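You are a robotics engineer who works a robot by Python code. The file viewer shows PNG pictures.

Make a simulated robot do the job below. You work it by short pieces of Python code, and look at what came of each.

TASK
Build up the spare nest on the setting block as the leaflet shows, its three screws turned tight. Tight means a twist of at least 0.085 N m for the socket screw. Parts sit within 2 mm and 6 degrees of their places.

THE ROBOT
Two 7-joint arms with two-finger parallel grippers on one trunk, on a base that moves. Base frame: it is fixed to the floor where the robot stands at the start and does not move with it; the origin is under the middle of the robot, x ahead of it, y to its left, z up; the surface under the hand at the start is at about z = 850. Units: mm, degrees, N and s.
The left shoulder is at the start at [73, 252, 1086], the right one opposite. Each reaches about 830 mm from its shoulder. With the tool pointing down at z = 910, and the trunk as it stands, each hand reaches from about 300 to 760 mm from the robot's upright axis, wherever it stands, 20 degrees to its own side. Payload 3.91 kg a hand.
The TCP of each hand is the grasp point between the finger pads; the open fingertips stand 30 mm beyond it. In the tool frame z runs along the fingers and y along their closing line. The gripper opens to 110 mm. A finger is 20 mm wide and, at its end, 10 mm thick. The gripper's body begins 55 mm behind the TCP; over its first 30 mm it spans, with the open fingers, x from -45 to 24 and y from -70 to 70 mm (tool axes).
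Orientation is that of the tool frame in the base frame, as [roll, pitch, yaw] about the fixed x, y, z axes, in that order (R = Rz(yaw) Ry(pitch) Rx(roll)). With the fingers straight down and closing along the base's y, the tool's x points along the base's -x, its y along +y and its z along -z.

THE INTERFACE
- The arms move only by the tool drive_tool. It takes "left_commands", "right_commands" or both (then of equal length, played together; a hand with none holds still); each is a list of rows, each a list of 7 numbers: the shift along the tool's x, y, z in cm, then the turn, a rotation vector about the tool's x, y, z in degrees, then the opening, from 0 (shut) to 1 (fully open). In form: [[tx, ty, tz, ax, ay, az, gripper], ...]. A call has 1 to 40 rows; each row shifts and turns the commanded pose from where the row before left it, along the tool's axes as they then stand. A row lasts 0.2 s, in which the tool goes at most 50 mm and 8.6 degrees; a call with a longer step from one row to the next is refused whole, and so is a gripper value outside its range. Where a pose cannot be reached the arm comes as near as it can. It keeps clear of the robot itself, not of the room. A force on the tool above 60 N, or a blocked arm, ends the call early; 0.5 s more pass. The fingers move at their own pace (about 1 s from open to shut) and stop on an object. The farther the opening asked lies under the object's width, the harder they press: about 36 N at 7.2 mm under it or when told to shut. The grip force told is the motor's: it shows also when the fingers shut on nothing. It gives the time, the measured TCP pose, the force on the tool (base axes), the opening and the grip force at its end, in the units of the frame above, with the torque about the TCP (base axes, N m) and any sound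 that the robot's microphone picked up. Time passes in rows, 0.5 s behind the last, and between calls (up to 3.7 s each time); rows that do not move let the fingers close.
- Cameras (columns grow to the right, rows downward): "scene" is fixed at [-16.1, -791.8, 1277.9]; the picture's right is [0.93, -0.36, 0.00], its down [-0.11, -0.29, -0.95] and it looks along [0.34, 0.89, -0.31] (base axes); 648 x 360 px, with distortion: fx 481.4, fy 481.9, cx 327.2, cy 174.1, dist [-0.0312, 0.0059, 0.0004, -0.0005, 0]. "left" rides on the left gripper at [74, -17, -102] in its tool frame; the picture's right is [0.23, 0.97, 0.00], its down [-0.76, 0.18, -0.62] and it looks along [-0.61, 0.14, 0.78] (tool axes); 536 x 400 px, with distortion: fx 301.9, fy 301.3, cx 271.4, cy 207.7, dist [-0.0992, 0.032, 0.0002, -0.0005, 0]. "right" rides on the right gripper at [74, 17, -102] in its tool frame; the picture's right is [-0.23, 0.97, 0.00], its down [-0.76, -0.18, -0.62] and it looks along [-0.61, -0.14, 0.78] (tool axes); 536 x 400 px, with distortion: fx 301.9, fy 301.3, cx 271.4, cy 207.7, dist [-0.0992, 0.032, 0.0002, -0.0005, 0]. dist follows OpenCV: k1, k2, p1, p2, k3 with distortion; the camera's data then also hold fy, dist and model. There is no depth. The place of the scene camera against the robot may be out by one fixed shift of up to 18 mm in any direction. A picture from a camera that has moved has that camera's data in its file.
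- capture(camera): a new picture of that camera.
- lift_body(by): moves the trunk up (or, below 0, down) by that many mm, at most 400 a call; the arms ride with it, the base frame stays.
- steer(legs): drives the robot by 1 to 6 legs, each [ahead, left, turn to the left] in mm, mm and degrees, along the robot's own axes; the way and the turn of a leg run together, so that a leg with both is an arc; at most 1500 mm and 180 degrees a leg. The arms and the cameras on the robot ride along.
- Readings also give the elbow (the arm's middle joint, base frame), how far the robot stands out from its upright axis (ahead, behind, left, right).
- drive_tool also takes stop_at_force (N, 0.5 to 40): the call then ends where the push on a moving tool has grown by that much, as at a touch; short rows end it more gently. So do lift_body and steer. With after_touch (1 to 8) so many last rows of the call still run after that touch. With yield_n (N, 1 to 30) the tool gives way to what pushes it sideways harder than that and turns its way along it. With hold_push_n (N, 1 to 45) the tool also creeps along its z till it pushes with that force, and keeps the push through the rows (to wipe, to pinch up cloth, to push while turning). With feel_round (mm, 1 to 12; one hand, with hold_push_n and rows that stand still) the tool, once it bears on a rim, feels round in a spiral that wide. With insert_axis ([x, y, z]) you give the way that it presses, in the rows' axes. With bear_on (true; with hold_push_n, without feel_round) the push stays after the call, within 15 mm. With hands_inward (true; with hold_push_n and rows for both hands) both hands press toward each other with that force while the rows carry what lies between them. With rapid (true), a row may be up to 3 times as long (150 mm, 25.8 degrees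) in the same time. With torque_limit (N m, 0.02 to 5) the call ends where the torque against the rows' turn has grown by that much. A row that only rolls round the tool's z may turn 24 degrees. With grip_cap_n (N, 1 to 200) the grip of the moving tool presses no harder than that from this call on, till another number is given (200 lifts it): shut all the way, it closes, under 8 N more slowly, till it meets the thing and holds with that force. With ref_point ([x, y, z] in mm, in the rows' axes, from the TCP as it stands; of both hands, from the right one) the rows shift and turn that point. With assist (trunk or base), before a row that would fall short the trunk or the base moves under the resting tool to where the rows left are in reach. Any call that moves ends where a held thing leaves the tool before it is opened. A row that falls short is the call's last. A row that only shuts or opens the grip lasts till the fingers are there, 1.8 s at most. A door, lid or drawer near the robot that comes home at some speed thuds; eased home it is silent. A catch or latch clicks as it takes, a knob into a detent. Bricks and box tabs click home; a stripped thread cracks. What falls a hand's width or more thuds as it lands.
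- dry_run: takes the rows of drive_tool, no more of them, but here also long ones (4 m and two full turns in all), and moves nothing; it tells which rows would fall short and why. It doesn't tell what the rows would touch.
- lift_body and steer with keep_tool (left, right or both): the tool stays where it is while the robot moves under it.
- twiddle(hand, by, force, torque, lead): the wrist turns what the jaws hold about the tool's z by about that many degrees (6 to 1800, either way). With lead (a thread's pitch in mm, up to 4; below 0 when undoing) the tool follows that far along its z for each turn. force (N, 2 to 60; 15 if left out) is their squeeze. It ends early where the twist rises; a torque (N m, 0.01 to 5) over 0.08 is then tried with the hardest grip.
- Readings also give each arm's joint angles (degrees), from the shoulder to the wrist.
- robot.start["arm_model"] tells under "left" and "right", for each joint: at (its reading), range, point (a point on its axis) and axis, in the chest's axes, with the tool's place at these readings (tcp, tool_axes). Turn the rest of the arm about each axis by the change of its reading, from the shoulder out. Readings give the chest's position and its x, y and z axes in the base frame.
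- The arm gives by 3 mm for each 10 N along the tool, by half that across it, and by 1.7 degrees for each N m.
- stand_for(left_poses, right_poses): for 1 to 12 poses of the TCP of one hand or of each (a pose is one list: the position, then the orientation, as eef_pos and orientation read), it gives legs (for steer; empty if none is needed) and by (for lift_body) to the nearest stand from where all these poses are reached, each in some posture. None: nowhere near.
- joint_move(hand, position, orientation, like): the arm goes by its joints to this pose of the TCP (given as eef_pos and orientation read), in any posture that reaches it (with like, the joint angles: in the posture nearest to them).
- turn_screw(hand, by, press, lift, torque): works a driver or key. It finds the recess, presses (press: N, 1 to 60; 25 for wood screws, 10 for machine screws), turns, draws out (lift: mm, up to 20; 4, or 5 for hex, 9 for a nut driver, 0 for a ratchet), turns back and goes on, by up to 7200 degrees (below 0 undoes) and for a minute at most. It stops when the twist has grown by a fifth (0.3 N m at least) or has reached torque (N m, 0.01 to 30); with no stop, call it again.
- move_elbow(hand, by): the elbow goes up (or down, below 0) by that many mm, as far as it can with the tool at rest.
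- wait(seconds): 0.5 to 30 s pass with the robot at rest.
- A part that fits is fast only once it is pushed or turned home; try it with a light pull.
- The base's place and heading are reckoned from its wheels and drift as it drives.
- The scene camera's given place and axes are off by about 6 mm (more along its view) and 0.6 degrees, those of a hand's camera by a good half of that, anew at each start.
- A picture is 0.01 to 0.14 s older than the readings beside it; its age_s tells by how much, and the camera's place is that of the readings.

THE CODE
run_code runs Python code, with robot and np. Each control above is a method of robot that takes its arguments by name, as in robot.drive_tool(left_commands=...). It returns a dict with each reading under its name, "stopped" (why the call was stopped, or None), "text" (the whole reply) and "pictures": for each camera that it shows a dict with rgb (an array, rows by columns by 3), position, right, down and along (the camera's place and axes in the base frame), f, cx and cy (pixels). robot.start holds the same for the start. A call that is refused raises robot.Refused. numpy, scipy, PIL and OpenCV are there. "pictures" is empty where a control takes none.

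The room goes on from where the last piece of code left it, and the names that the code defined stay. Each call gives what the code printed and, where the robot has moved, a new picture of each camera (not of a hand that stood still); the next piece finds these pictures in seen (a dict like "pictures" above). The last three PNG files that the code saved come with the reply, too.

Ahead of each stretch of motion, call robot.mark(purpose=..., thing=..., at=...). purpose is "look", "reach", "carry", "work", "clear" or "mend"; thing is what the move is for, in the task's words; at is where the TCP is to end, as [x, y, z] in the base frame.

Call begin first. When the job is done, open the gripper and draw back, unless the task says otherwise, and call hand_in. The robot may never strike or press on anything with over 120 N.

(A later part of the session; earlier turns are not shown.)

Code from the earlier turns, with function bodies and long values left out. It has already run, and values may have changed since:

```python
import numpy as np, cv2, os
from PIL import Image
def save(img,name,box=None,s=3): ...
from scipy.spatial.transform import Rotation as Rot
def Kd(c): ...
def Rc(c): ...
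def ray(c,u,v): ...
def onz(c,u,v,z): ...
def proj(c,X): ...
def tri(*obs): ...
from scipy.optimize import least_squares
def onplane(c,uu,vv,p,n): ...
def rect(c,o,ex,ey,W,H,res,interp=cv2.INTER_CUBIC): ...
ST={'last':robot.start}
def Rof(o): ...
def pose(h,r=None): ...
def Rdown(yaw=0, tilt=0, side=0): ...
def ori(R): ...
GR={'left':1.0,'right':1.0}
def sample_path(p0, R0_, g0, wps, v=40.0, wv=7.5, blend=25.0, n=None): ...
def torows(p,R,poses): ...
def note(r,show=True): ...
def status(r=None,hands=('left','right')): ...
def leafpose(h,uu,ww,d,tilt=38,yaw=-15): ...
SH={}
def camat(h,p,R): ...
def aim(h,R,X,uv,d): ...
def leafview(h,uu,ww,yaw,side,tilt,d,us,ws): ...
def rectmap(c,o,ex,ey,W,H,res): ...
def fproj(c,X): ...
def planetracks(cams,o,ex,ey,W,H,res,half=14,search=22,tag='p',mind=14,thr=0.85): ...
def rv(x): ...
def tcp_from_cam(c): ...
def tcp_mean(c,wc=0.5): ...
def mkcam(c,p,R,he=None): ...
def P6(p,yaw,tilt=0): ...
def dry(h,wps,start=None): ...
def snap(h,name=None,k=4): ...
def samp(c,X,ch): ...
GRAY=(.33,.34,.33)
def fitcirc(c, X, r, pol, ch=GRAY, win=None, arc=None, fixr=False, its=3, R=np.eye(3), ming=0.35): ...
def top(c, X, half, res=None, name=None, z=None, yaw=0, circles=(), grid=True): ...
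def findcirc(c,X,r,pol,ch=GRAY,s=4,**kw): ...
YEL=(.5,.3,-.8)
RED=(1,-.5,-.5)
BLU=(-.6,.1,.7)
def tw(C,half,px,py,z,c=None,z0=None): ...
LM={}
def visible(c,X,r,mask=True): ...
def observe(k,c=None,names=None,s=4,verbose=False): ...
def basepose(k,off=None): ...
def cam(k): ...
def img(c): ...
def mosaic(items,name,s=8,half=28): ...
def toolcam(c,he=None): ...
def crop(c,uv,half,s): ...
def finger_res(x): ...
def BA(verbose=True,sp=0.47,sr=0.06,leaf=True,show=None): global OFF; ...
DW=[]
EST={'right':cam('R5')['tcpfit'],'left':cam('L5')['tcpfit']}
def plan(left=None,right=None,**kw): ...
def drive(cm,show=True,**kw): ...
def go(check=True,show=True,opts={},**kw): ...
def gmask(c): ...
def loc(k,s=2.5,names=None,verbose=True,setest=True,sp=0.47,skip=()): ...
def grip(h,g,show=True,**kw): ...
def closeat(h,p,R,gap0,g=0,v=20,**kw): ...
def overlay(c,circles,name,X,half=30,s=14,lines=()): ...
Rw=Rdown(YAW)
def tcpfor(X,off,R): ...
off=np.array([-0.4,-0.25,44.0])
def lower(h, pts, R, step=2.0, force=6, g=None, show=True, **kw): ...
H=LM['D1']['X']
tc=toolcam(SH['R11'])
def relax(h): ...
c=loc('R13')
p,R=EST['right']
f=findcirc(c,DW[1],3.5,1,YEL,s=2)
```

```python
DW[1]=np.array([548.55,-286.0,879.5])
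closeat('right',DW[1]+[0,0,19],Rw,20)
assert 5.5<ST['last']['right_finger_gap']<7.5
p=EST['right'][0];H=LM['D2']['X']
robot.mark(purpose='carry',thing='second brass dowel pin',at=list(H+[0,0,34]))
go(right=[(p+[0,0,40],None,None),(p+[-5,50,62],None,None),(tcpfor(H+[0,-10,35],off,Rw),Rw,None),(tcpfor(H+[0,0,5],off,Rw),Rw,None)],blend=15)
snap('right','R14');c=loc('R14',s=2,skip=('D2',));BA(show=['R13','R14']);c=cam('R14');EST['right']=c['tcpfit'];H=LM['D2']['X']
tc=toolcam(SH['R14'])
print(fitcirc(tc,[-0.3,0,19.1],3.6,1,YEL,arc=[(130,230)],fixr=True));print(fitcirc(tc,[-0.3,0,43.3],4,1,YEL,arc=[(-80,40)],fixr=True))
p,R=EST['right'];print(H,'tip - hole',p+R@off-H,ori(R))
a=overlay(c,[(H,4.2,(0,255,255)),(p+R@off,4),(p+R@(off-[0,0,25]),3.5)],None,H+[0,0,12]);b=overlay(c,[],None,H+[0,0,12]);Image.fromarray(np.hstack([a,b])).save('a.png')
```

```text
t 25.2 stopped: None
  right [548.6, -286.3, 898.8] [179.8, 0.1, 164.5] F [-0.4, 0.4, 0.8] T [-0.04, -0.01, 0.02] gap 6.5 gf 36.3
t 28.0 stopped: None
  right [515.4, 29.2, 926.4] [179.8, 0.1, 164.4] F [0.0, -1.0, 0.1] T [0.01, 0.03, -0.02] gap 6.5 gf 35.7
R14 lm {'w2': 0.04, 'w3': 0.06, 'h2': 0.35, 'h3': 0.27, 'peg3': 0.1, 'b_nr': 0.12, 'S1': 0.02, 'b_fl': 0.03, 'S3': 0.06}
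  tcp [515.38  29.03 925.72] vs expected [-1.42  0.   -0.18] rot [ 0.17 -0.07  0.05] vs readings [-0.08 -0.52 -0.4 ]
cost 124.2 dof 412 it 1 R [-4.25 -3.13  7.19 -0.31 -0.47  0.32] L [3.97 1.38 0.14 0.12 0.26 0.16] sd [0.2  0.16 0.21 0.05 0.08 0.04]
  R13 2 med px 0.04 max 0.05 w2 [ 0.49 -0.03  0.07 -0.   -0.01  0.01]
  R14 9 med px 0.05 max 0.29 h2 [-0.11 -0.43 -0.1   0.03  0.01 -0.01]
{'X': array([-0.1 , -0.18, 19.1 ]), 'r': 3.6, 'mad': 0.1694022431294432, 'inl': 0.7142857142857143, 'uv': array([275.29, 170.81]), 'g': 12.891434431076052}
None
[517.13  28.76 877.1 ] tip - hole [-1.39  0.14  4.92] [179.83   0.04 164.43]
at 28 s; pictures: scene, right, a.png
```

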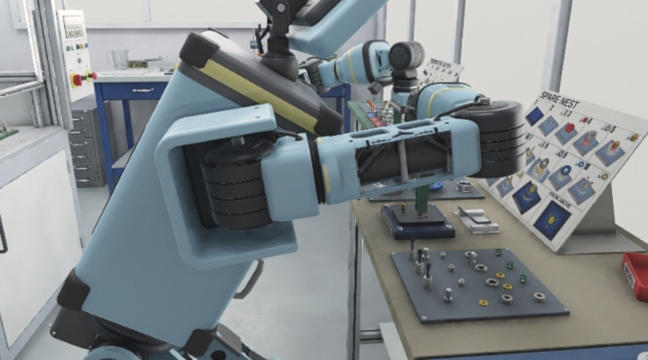

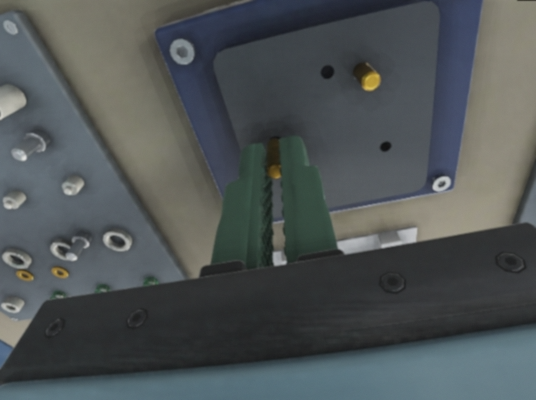

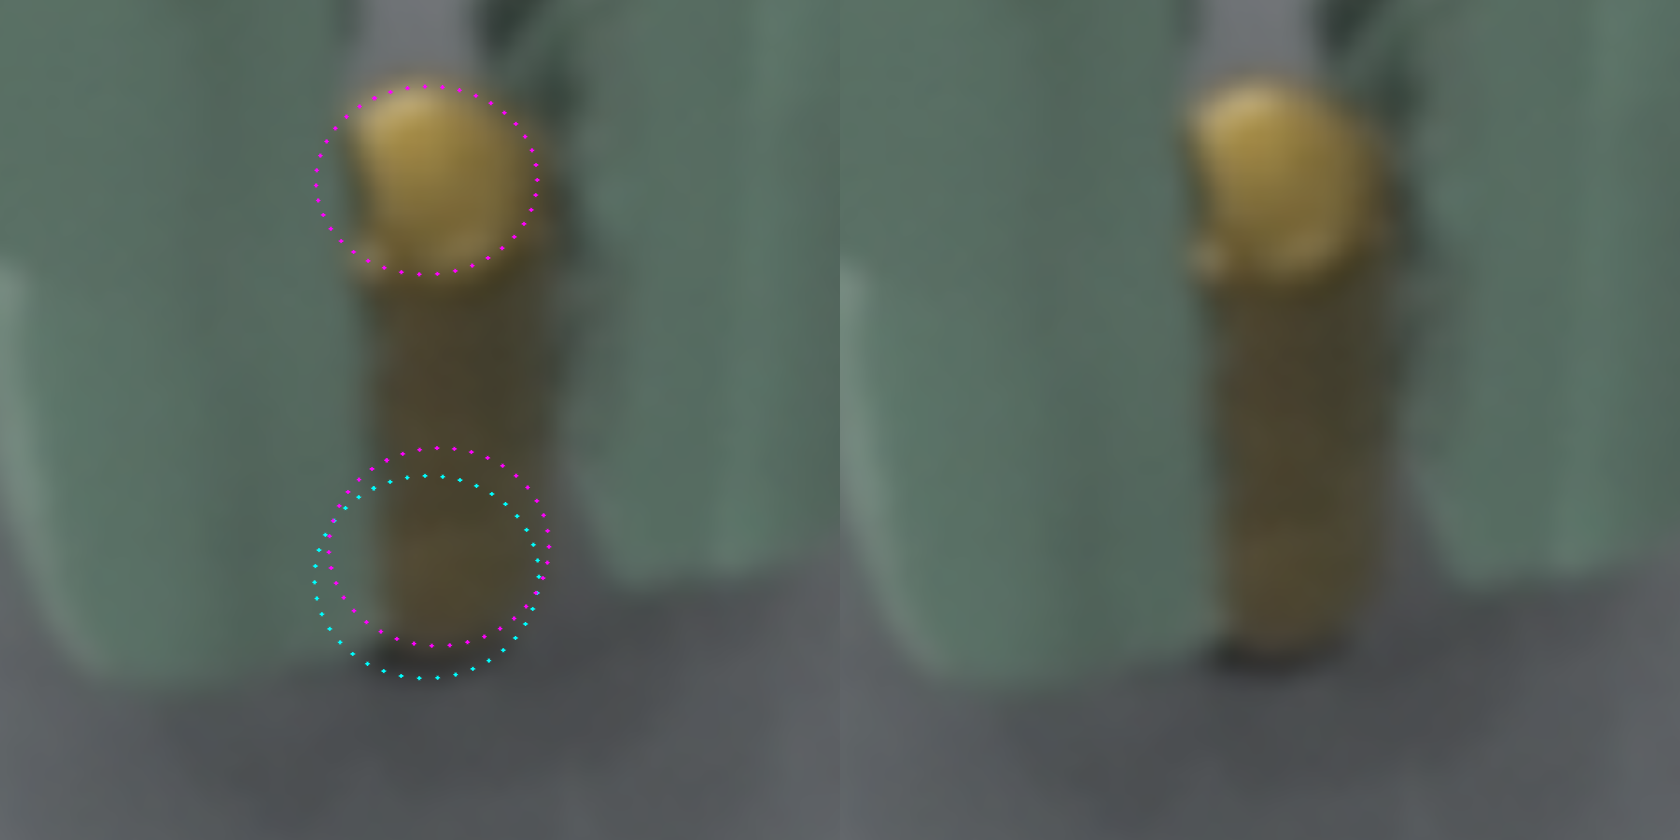

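```python
off=np.array([-0.1,-0.1,44.0])
r=lower('right',[tcpfor(H+[0,0,2.5],off,Rw),tcpfor(H+[0,0,-14],off,Rw)],Rw,force=10)
snap('right','R15');c=loc('R15',s=2,skip=('D2',));p,R=EST['right'];print('tip - hole',p+R@off-H)
mosaic([(c,H)],'a.png',12,40)
```

```text
t 30.5 stopped: None
  right [516.8, 28.7, 911.4] [179.8, 0.2, 164.5] F [-0.3, -0.7, 7.3] T [-0.03, 0.03, -0.01] gap 6.5 gf 35.6
R15 lm {'h2': 0.33, 'h3': 0.44, 'peg3': 0.16, 'b_nr': 0.06, 'S1': 0.05, 'b_fl': 0.04, 'S3': 0.06}
  tcp [517.42  28.72 910.21] vs expected [ 0.62  0.02 -1.19] rot [ 0.03  0.04 -0.04] vs readings [-0.04 -0.01 -0.34]
tip - hole [  0.51  -0.03 -10.89]
at 31 s; pictures: scene, right, a.png
```

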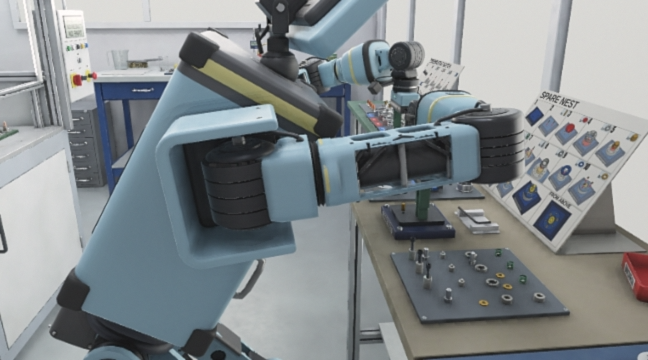

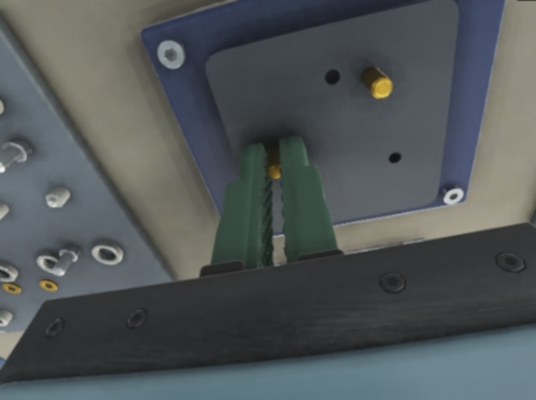

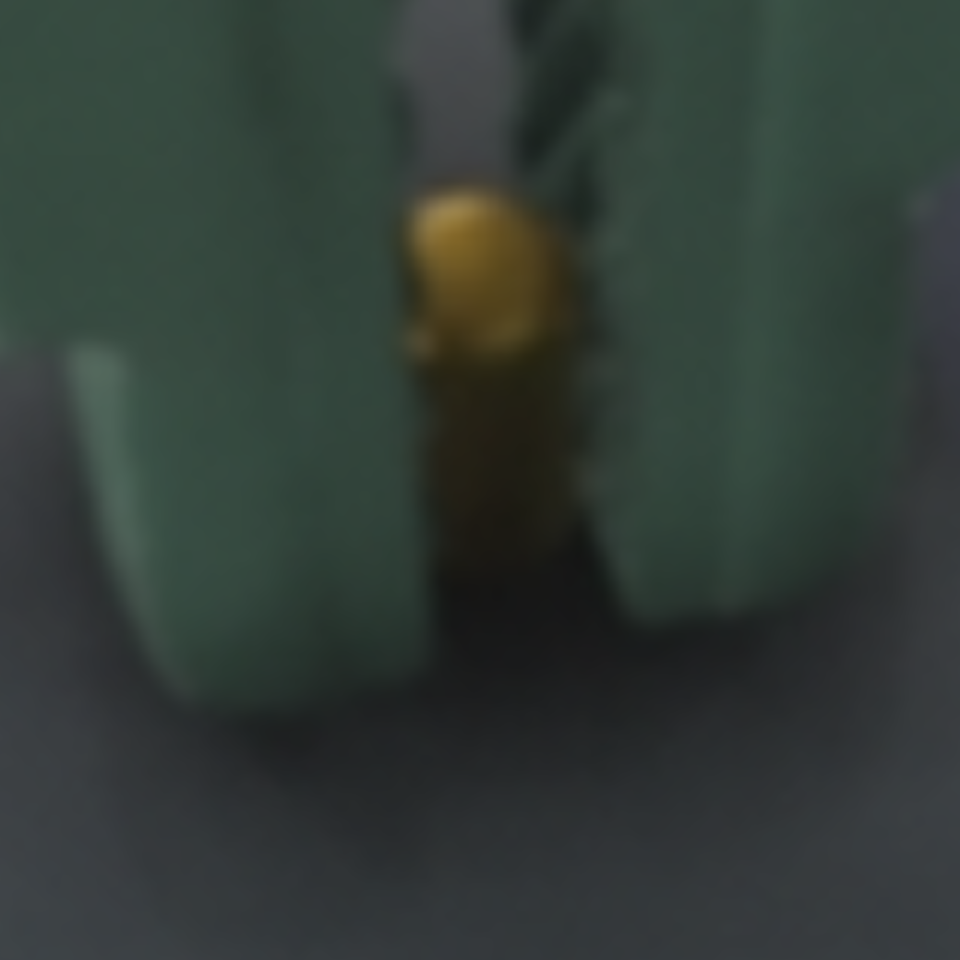

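```python
LM['D2']['gone']=True
def ctr3(a,b,c):
    A=np.array([b[:2]-a[:2],c[:2]-a[:2]])*2;return np.linalg.solve(A,[b[:2]@b[:2]-a[:2]@a[:2],c[:2]@c[:2]-a[:2]@a[:2]])
def polar(X,C): d=X[:2]-C[:2];return round(float(np.hypot(*d)),2),round(float(np.degrees(np.arctan2(d[1],d[0]))%360),2)
CB=ctr3(*[LM[k]['X'] for k in ('S1','S2','S3')]);print('block',CB,np.mean([LM[k]['X'] for k in ('b_nr','b_nl','b_fl','b_fr')],0),{k:polar(LM[k]['X'],CB) for k in ('S1','S2','S3','D1','D2')})
for pre,ss in (('red_',('s1','s2','s3')),('ring_',('s1','s2','s3')),('blue_',('s1','s2','s3'))):
    C=ctr3(*[LM[pre+k]['X'] for k in ss]);print(pre,C,LM[pre+'s1']['X'][2],{k:polar(LM[k]['X'],C)+(round(LM[k]['r'],2),) for k in LM if k.startswith(pre)})
ims=[]
for k in ('R13','R6','R7','R4'):
    c=cam(k);ims.append(overlay(c,[((561.5,-231.5,855),5.5),((561.5,-231.5,869),5.5,(0,255,255))],None,(561.5,-231.5,862),half=22,s=10))
Image.fromarray(np.hstack(ims)).save('a.png')
```

```text
block [525.55  58.69] [525.64  58.71 871.  ] {'S1': (30.01, 164.21), 'S2': (30.01, 284.21), 'S3': (30.01, 44.14), 'D1': (30.96, 134.22), 'D2': (31.09, 254.29)}
red_ [607.12 381.75] 869.9307847448329 {'red_o': (0.05, 225.04, 38.0), 'red_s1': (29.99, 334.2, 3.42), 'red_d1': (31.0, 303.88, 4.25), 'red_s2': (29.99, 94.27, 3.47), 'red_d2': (31.09, 184.51, 4.16), 'red_s3': (29.99, 214.26, 3.48)}
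ring_ [561.96 261.61] 875.1857112714663 {'ring_i': (0.05, 197.33, 21.14), 'ring_p1': (30.99, 34.26, 6.54), 'ring_p2': (31.04, 274.09, 6.54), 'ring_s1': (30.06, 334.04, 3.38), 'ring_d1': (30.96, 64.32, 4.28), 'ring_s2': (30.06, 94.3, 3.45), 'ring_p3': (31.04, 154.24, 6.5), 'ring_d2': (31.1, 184.32, 4.13), 'ring_s3': (30.06, 214.31, 3.25)}
blue_ [662.91 232.85] 874.1319796652858 {'blue_o': (0.2, 23.48, 40.91), 'blue_p1': (31.12, 19.19, 4.66), 'blue_p2': (30.95, 258.95, 4.74), 'blue_p3': (31.05, 138.95, 4.74), 'blue_s1': (30.09, 319.34, 3.39), 'blue_s2': (30.09, 199.07, 3.39), 'blue_s3': (30.09, 78.86, 3.37)}
at 31 s; pictures: a.png
```

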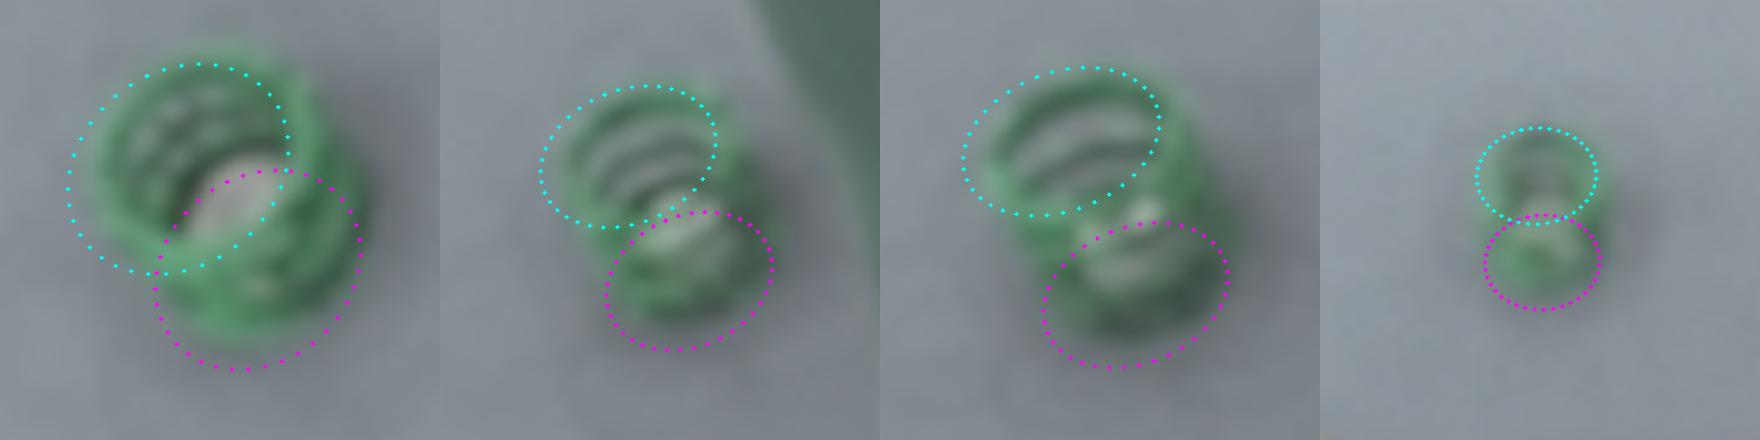

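```python
def release(h,gap,ease=True):
    # ease any push off, then open
    F=ST['last'][h+'_contact_force'][2];rows=[]
    if ease and F>3: rows.append([0,0,-(F-1)*0.041,0,0,0,GR[h]])
    rows.append([0,0,0,0,0,0,gap/110])
    p,R=EST[h];drive({h+'_commands':rows},False)
    EST[h]=(p+[0,0,-0.4 if F>3 else 0],R)
p=EST['right'][0].copy()
robot.mark(purpose='clear',thing='second brass dowel pin',at=list(p+[0,0,45]))
release('right',22)
SP=[np.array([562.2,-232.5,868.]),np.array([575.7,-184.4,868.]),np.array([589.2,-136.2,868.])]
CS=LM['red_o']['X'].copy()
YS=14.0
robot.mark(purpose='reach',thing='red shim',at=list(CS+[0,0,25]))
go(right=[(p+[0,0,45],Rw,None),(SP[0]+[0,0,80],Rw,None),(SP[0]+[0,0,50],Rw,24/110)],left=[(CS+[-3,-15,85],Rdown(YS),None),(CS+[0,0,55],Rdown(YS),96/110)],blend=20)
snap('right','R16');loc('R16');snap('left','L6');c=loc('L6');BA(show=['R16','L6'])
save(SH['L6'],'a.png',(60,0,460,280),4)
```

```text
t 34.2 stopped: None
  left [607.9, 381.6, 924.4] [-179.8, 0.1, -166.2] F [-0.7, -0.5, -0.1] T [-0.03, -0.02, 0.02] gap 96.0 gf 0.1
  right [560.6, -231.1, 918.7] [-179.8, 0.0, 164.6] F [-0.1, -0.3, -0.4] T [0.0, 0.0, 0.04] gap 23.3 gf 0.1
R16 lm {'w2': 0.05, 'w3': 0.03, 'tR_fl': 0.08, 'tR_fr': 0.11}
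  tcp [ 561.77 -231.68  918.59] vs expected [-0.43  0.82  0.59] rot [-0.22  0.11  0.16] vs readings [ 0.84 -0.49 -0.06]
L6 lm {'tL_nl': 0.07, 'red_o': 0.08, 'red_s1': 0.16, 'red_d1': 0.1, 'red_s2': 0.18, 'red_d2': 0.28, 'red_s3': 0.19, 'blue_p3': 0.02, 'blue_s3': 0.11, 'ring_p1': 0.13}
  tcp [607.4  381.39 924.75] vs expected [ 0.31 -0.32 -0.19] rot [-0.19 -0.13 -0.15] vs readings [-0.44 -0.44  0.04]
cost 138.5 dof 454 it 2 R [-4.32 -3.12  7.17 -0.32 -0.44  0.33] L [3.97 1.38 0.08 0.11 0.28 0.17] sd [0.19 0.15 0.2  0.04 0.07 0.04]
  R16 4 med px 0.03 max 0.04 w3 [ 0.69 -0.41  0.    0.01 -0.01  0.  ]
  L6 10 med px 0.06 max 0.13 red_d2 [-0.26 -0.33  0.04  0.01  0.01 -0.03]
at 34 s; pictures: scene, right, left, a.png
```

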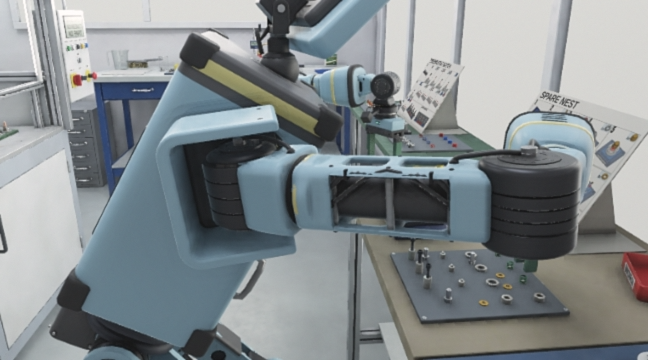

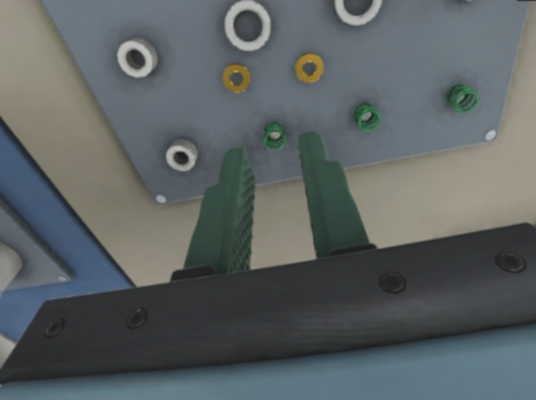

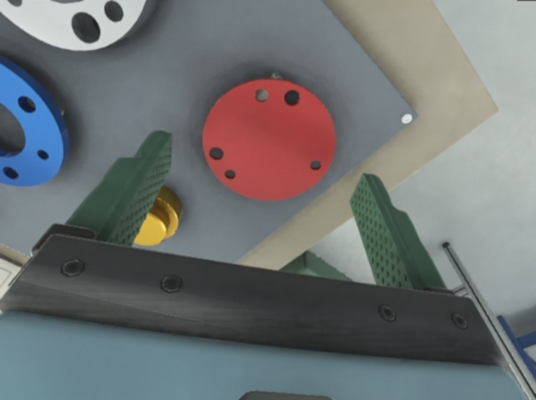

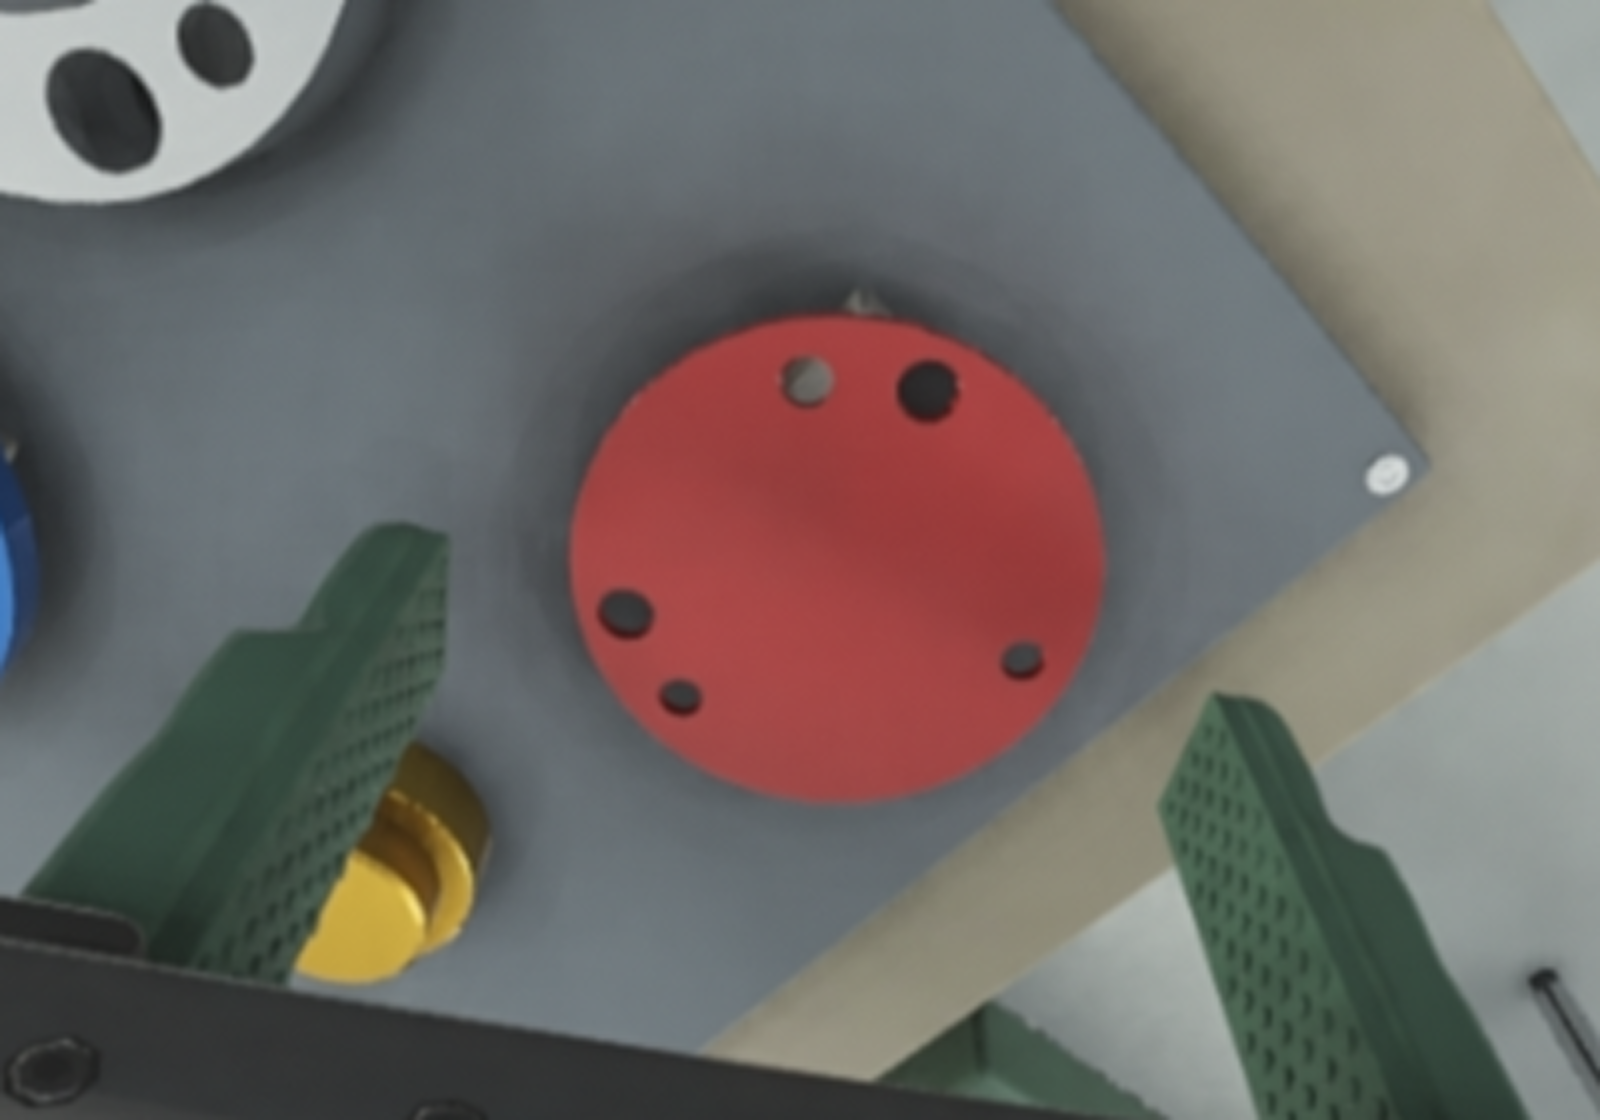

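```python
CS=LM['red_o']['X'].copy();print(CS)
l4,l6=cam('L4'),cam('L6')
for t in (1,2,3,4):
    f=fitcirc(l4,CS-[0,0,t],38,1,RED,arc=[(170,250)],fixr=True,win=2,its=1);print(t,f and (f['X']-CS,f['g']))
a=overlay(l4,[(CS,38),(CS-[0,0,3],38,(0,255,255))],None,CS+[-33,-15,0],half=20,s=20)
b=overlay(l6,[(LM['red_s2']['X'],3.4),(LM['red_s2']['X']-[0,0,3],3.4,(0,255,255))],None,LM['red_s2']['X'],half=20,s=20)
Image.fromarray(np.hstack([a,b])).save('a.png')
```

```text
[607.29 381.86 869.85]
1 (array([ 0.57,  0.3 , -1.  ]), 32.776769399642944)
2 (array([ 1.33,  0.5 , -2.  ]), 32.85547614097595)
3 (array([ 1.95,  0.72, -3.  ]), 32.338950634002686)
4 None
at 34 s; pictures: a.png
```

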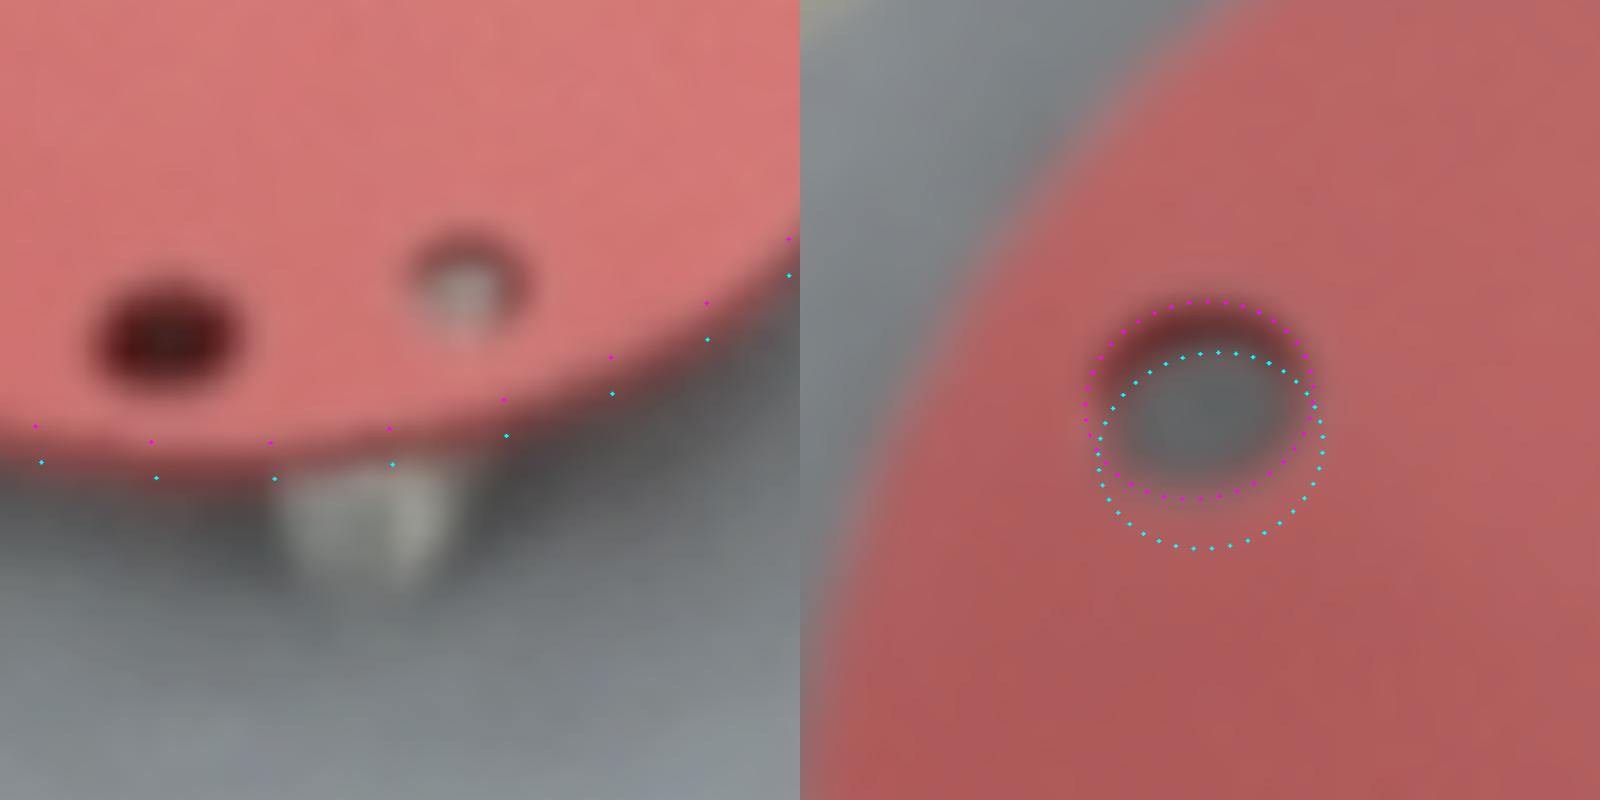

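```python
def pol2(r,a,z=0): return np.array([r*np.cos(np.radians(a)),r*np.sin(np.radians(a)),z])
# part models in the block's axes (as they must end up), origin in the middle of the top face
A0=164.22
MOD={'red':[(pol2(30,A0+120*i),3.4,-1,RED) for i in range(3)]+[(pol2(31,A0-30+120*i),4.25,-1,RED) for i in range(2)]+[(np.zeros(3),38,1,RED)],
 'ring':[(pol2(30,A0+120*i),3.4,-1,GRAY) for i in range(3)]+[(pol2(31,A0-30+120*i),4.25,-1,GRAY) for i in range(2)]+[(pol2(31,A0+60+120*i),6.55,-1,GRAY) for i in range(3)]+[(np.zeros(3),21.15,-1,GRAY)],
 'blue':[(pol2(30,A0+120*i),3.4,-1,BLU) for i in range(3)]+[(pol2(31,A0+60+120*i),4.7,-1,BLU) for i in range(3)]+[(np.zeros(3),41,1,BLU)]}
def partpose(c,model,p,R,s=2.0,stilt=3.0,sz=3.0,verbose=True,skip=()):
    p0,R0_=np.array(p,float),R
    for it in range(2):
        ob=[]
        for i,(X,r,pol,ch) in enumerate(model):
            Xw=p+R@X
            if i in skip or (r<12 and not visible(c,Xw,r-1.5)): continue
            if it==0 and r<12:
                f=findcirc(c,Xw,r,pol,ch,s=s)
                if f: Xw=f['X']
            f=fitcirc(c,Xw,r,pol,ch,R=R,win=(s+1 if it==0 and r>12 else None))
            if f and f['inl']>(0.55 if r<12 else 0.4) and abs(f['r']-r)<0.35+0.02*r: ob.append((i,X,f['uv'],f['r'],f['inl']))
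        Xs=np.array([o[1] for o in ob]);uv=np.array([o[2] for o in ob])
        def fn(d):
            Q=rv(d[3:])@R0_;return np.r_[((fproj(c,p0+d[:3]+Xs@Q.T)-uv)/0.12).ravel(),d[:3]/[5,5,sz],d[3:]/[stilt,stilt,5]]
        o=least_squares(fn,np.zeros(6),loss='soft_l1');p=p0+o.x[:3];R=rv(o.x[3:])@R0_
    if verbose: print('  part',p,'rot',np.degrees(Rot.from_matrix(R).as_rotvec()),'res',{a[0]:round(float(b),2) for a,b in zip(ob,np.linalg.norm(o.fun[:2*len(ob)].reshape(-1,2),axis=1)*0.12)})
    return p,R
def inhand(c,p,R):
    q,Q=c['tcpfit'];return Q.T@(p-q),Q.T@R
def world(tcp,ih): return tcp[0]+tcp[1]@ih[0],tcp[1]@ih[1]
def tcpto(p,R,ih):
    Q=R@ih[1].T;return p-Q@ih[0],Q
pS,RS=partpose(cam('L6'),MOD['red'],CS,rv([0,0,50]),stilt=0.2,sz=0.2)
EST['left']=cam('L6')['tcpfit']
closeat('left',np.array([pS[0],pS[1],894.9]),Rdown(YS),88)
for k in LM:
    if k.startswith('red_'): LM[k]['gone']=True
snap('left','L7');c=loc('L7')
pS2,RS2=partpose(c,MOD['red'],pS,RS);IH=inhand(c,pS2,RS2);print(IH[0],ori(IH[1]))
save(c,'a.png',(60,0,460,280),4)
```

```text
part [607.28 381.8  869.9 ] rot [ 0.04 -0.06 49.88] res {0: 0.17, 1: 0.05, 2: 0.08, 3: 0.1, 4: 0.05, 5: 0.12}
t 36.1 stopped: None
  left [607.8, 382.1, 893.7] [179.6, -0.2, -165.7] F [0.6, 0.4, 0.0] T [0.01, -0.04, 0.02] gap 74.4 gf 36.1
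L7 lm {'tL_nl': 0.05, 'ring_p1': 0.03}
  tcp [607.51 381.7  894.82] vs expected [ 0.22 -0.1  -0.08] rot [0.32 0.3  0.28] vs readings [ 0.1  -0.62  0.21]
  part [607.04 381.97 869.96] rot [ 0.42  0.11 50.06] res {0: 0.12, 1: 0.01, 2: 0.08, 3: 0.1, 4: 0.01, 5: 0.08}
[ 0.29  0.21 24.86] [179.98   0.02 144.22]
at 36 s; pictures: scene, left, a.png
```

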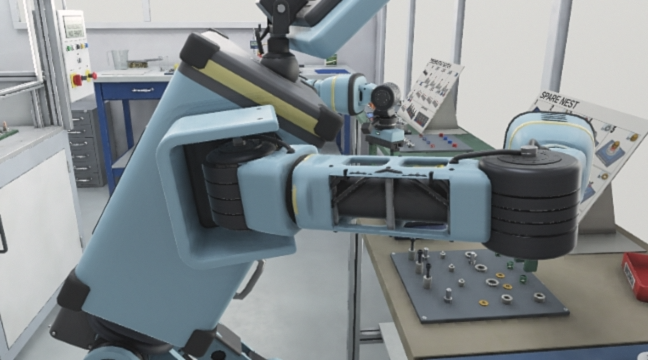

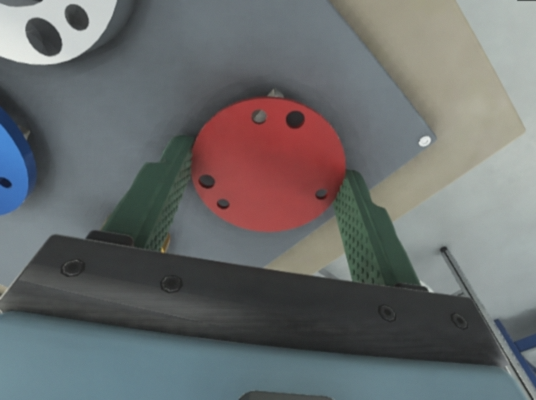

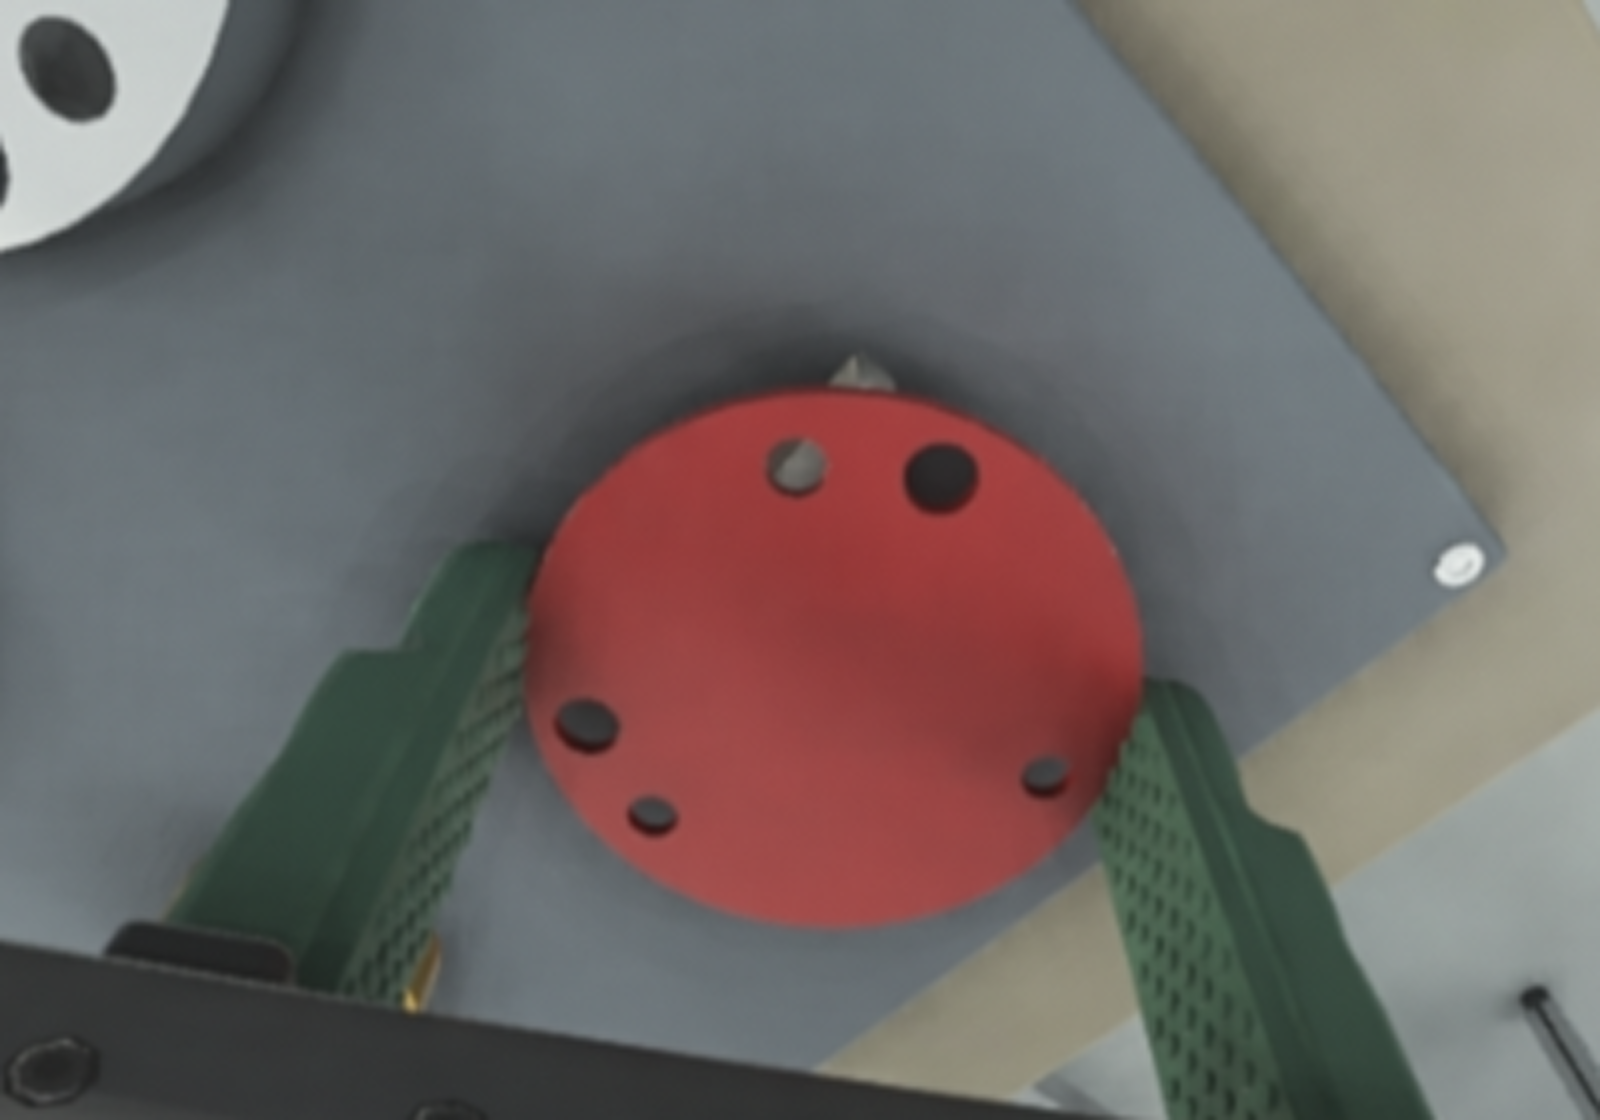

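```python
ZP=LM['S1']['X'][2];CB=ctr3(*[LM[k]['X'] for k in ('S1','S2','S3')]);print(ZP,CB)
def B3(z): return np.array([CB[0],CB[1],z])
I3=np.eye(3)
p=EST['left'][0];q,Q=tcpto(B3(ZP+15+4+3),I3,IH)
robot.mark(purpose='carry',thing='red shim',at=list(q-[0,0,19]))
go(left=[(p+[0,0,30],None,None),(p+[-8,-30,58],rv([0,0,-5])@EST['left'][1],None),(q+[0,15,28],Q,None),(q,Q,None)],blend=15)
snap('left','L8');c=loc('L8',skip=('S1','S2','S3'))
pw,Rw_=partpose(c,MOD['red'],*world(c['tcpfit'],IH),stilt=1,sz=0.3);IH2=inhand(c,pw,Rw_);print(IH2[0],ori(IH2[1]),pw[:2]-CB)
save(c,'a.png',(60,0,460,280),4)
```

```text
877.1160224780376 [525.52  58.74]
t 39.0 stopped: None
  left [524.9, 58.4, 924.7] [-179.8, 0.3, 144.2] F [0.3, -0.1, -0.2] T [0.02, -0.03, -0.01] gap 74.4 gf 35.9
L8 lm {'blue_p2': 0.16, 'peg3': 0.06, 'b_nr': 0.04, 'b_nl': 0.07, 'b_fr': 0.15}
  tcp [524.57  59.21 924.6 ] vs expected [-1.08  0.82  0.62] rot [-0.26 -0.21 -0.07] vs readings [-0.69  1.33 -0.  ]
  part [524.52  59.49 899.77] rot [-0.35 -0.41 -0.08] res {0: 0.08, 1: 0.03, 2: 0.07, 3: 0.13, 4: 0.11, 5: 0.22}
[ 0.34  0.24 24.83] [179.89   0.22 144.22] [-1.01  0.75]
at 39 s; pictures: scene, left, a.png
```

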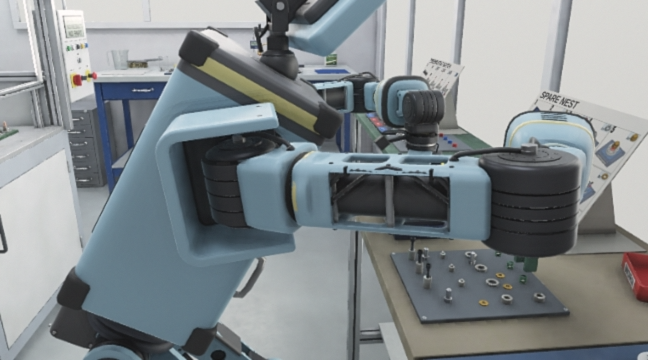

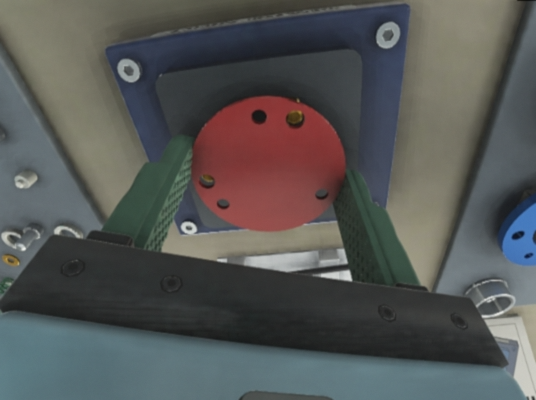

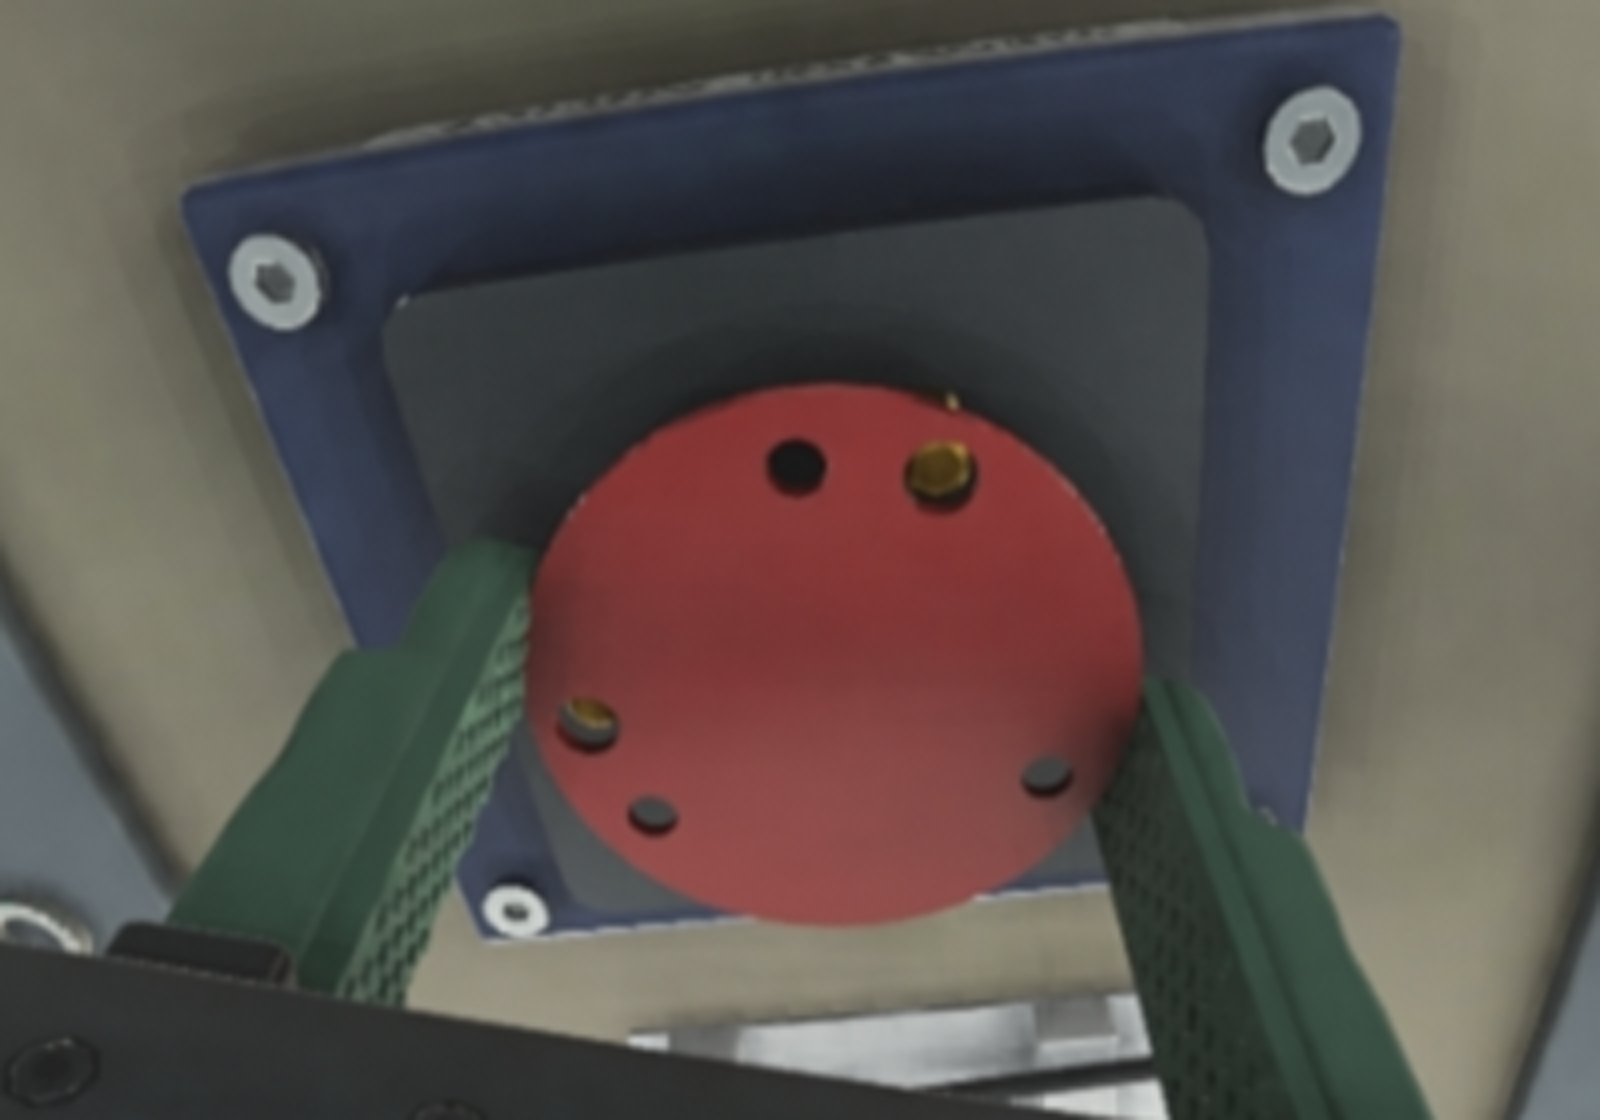

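```python
BA(show=['L7','L8']);c=cam('L8');EST['left']=c['tcpfit']
def refresh():
    global ZP,CB
    ZP=LM['S1']['X'][2];CB=ctr3(*[LM[k]['X'] for k in ('S1','S2','S3')])
refresh()
pw,Rw_=partpose(c,MOD['red'],*world(c['tcpfit'],IH),stilt=1,sz=0.3);IH=inhand(c,pw,Rw_)
q,Q=tcpto(B3(ZP+15+1.0+3),I3,IH)
lower('left',[q],Q,force=2)
snap('left','L9');c=loc('L9',skip=('S1','S2','S3'))
pw,Rw_=partpose(c,MOD['red'],*world(c['tcpfit'],IH),stilt=1,sz=0.3);print(pw[:2]-CB)
mosaic([(c,pw+pol2(31,A0-30)),(c,pw+pol2(31,A0+90))],'a.png',20,18)
```

```text
cost 149.8 dof 468 it 1 R [-4.34 -3.17  7.19 -0.32 -0.44  0.32] L [ 4.03  1.32 -0.01  0.1   0.29  0.16] sd [0.19 0.15 0.2  0.04 0.07 0.04]
  L7 2 med px 0.04 max 0.05 tL_nl [ 0.13 -0.49  0.14  0.   -0.    0.02]
  L8 5 med px 0.04 max 0.06 blue_p2 [-0.57  1.16 -0.13 -0.01  0.02 -0.  ]
  part [524.57  59.36 899.7 ] rot [-0.35 -0.42 -0.08] res {0: 0.08, 1: 0.03, 2: 0.07, 3: 0.13, 4: 0.11, 5: 0.22}
t 39.7 stopped: None
  left [525.7, 58.1, 920.6] [-179.8, -0.2, 144.1] F [-0.6, -0.5, -0.4] T [0.01, 0.0, 0.0] gap 74.4 gf 36.4
L9 lm {'blue_p2': 0.05, 'peg3': 0.04, 'b_nr': 0.05, 'b_nl': 0.04, 'b_fr': 0.1}
  tcp [526.14  58.62 920.51] vs expected [ 0.26  0.44 -0.31] rot [-0.08  0.1  -0.1 ] vs readings [ 0.32  0.53 -0.29]
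  part [525.8   59.06 895.77] rot [-0.06  0.15 -0.09] res {0: 0.07, 1: 0.06, 2: 0.07, 3: 0.12, 4: 0.25, 5: 0.35}
[0.22 0.41]
at 40 s; pictures: scene, left, a.png
```

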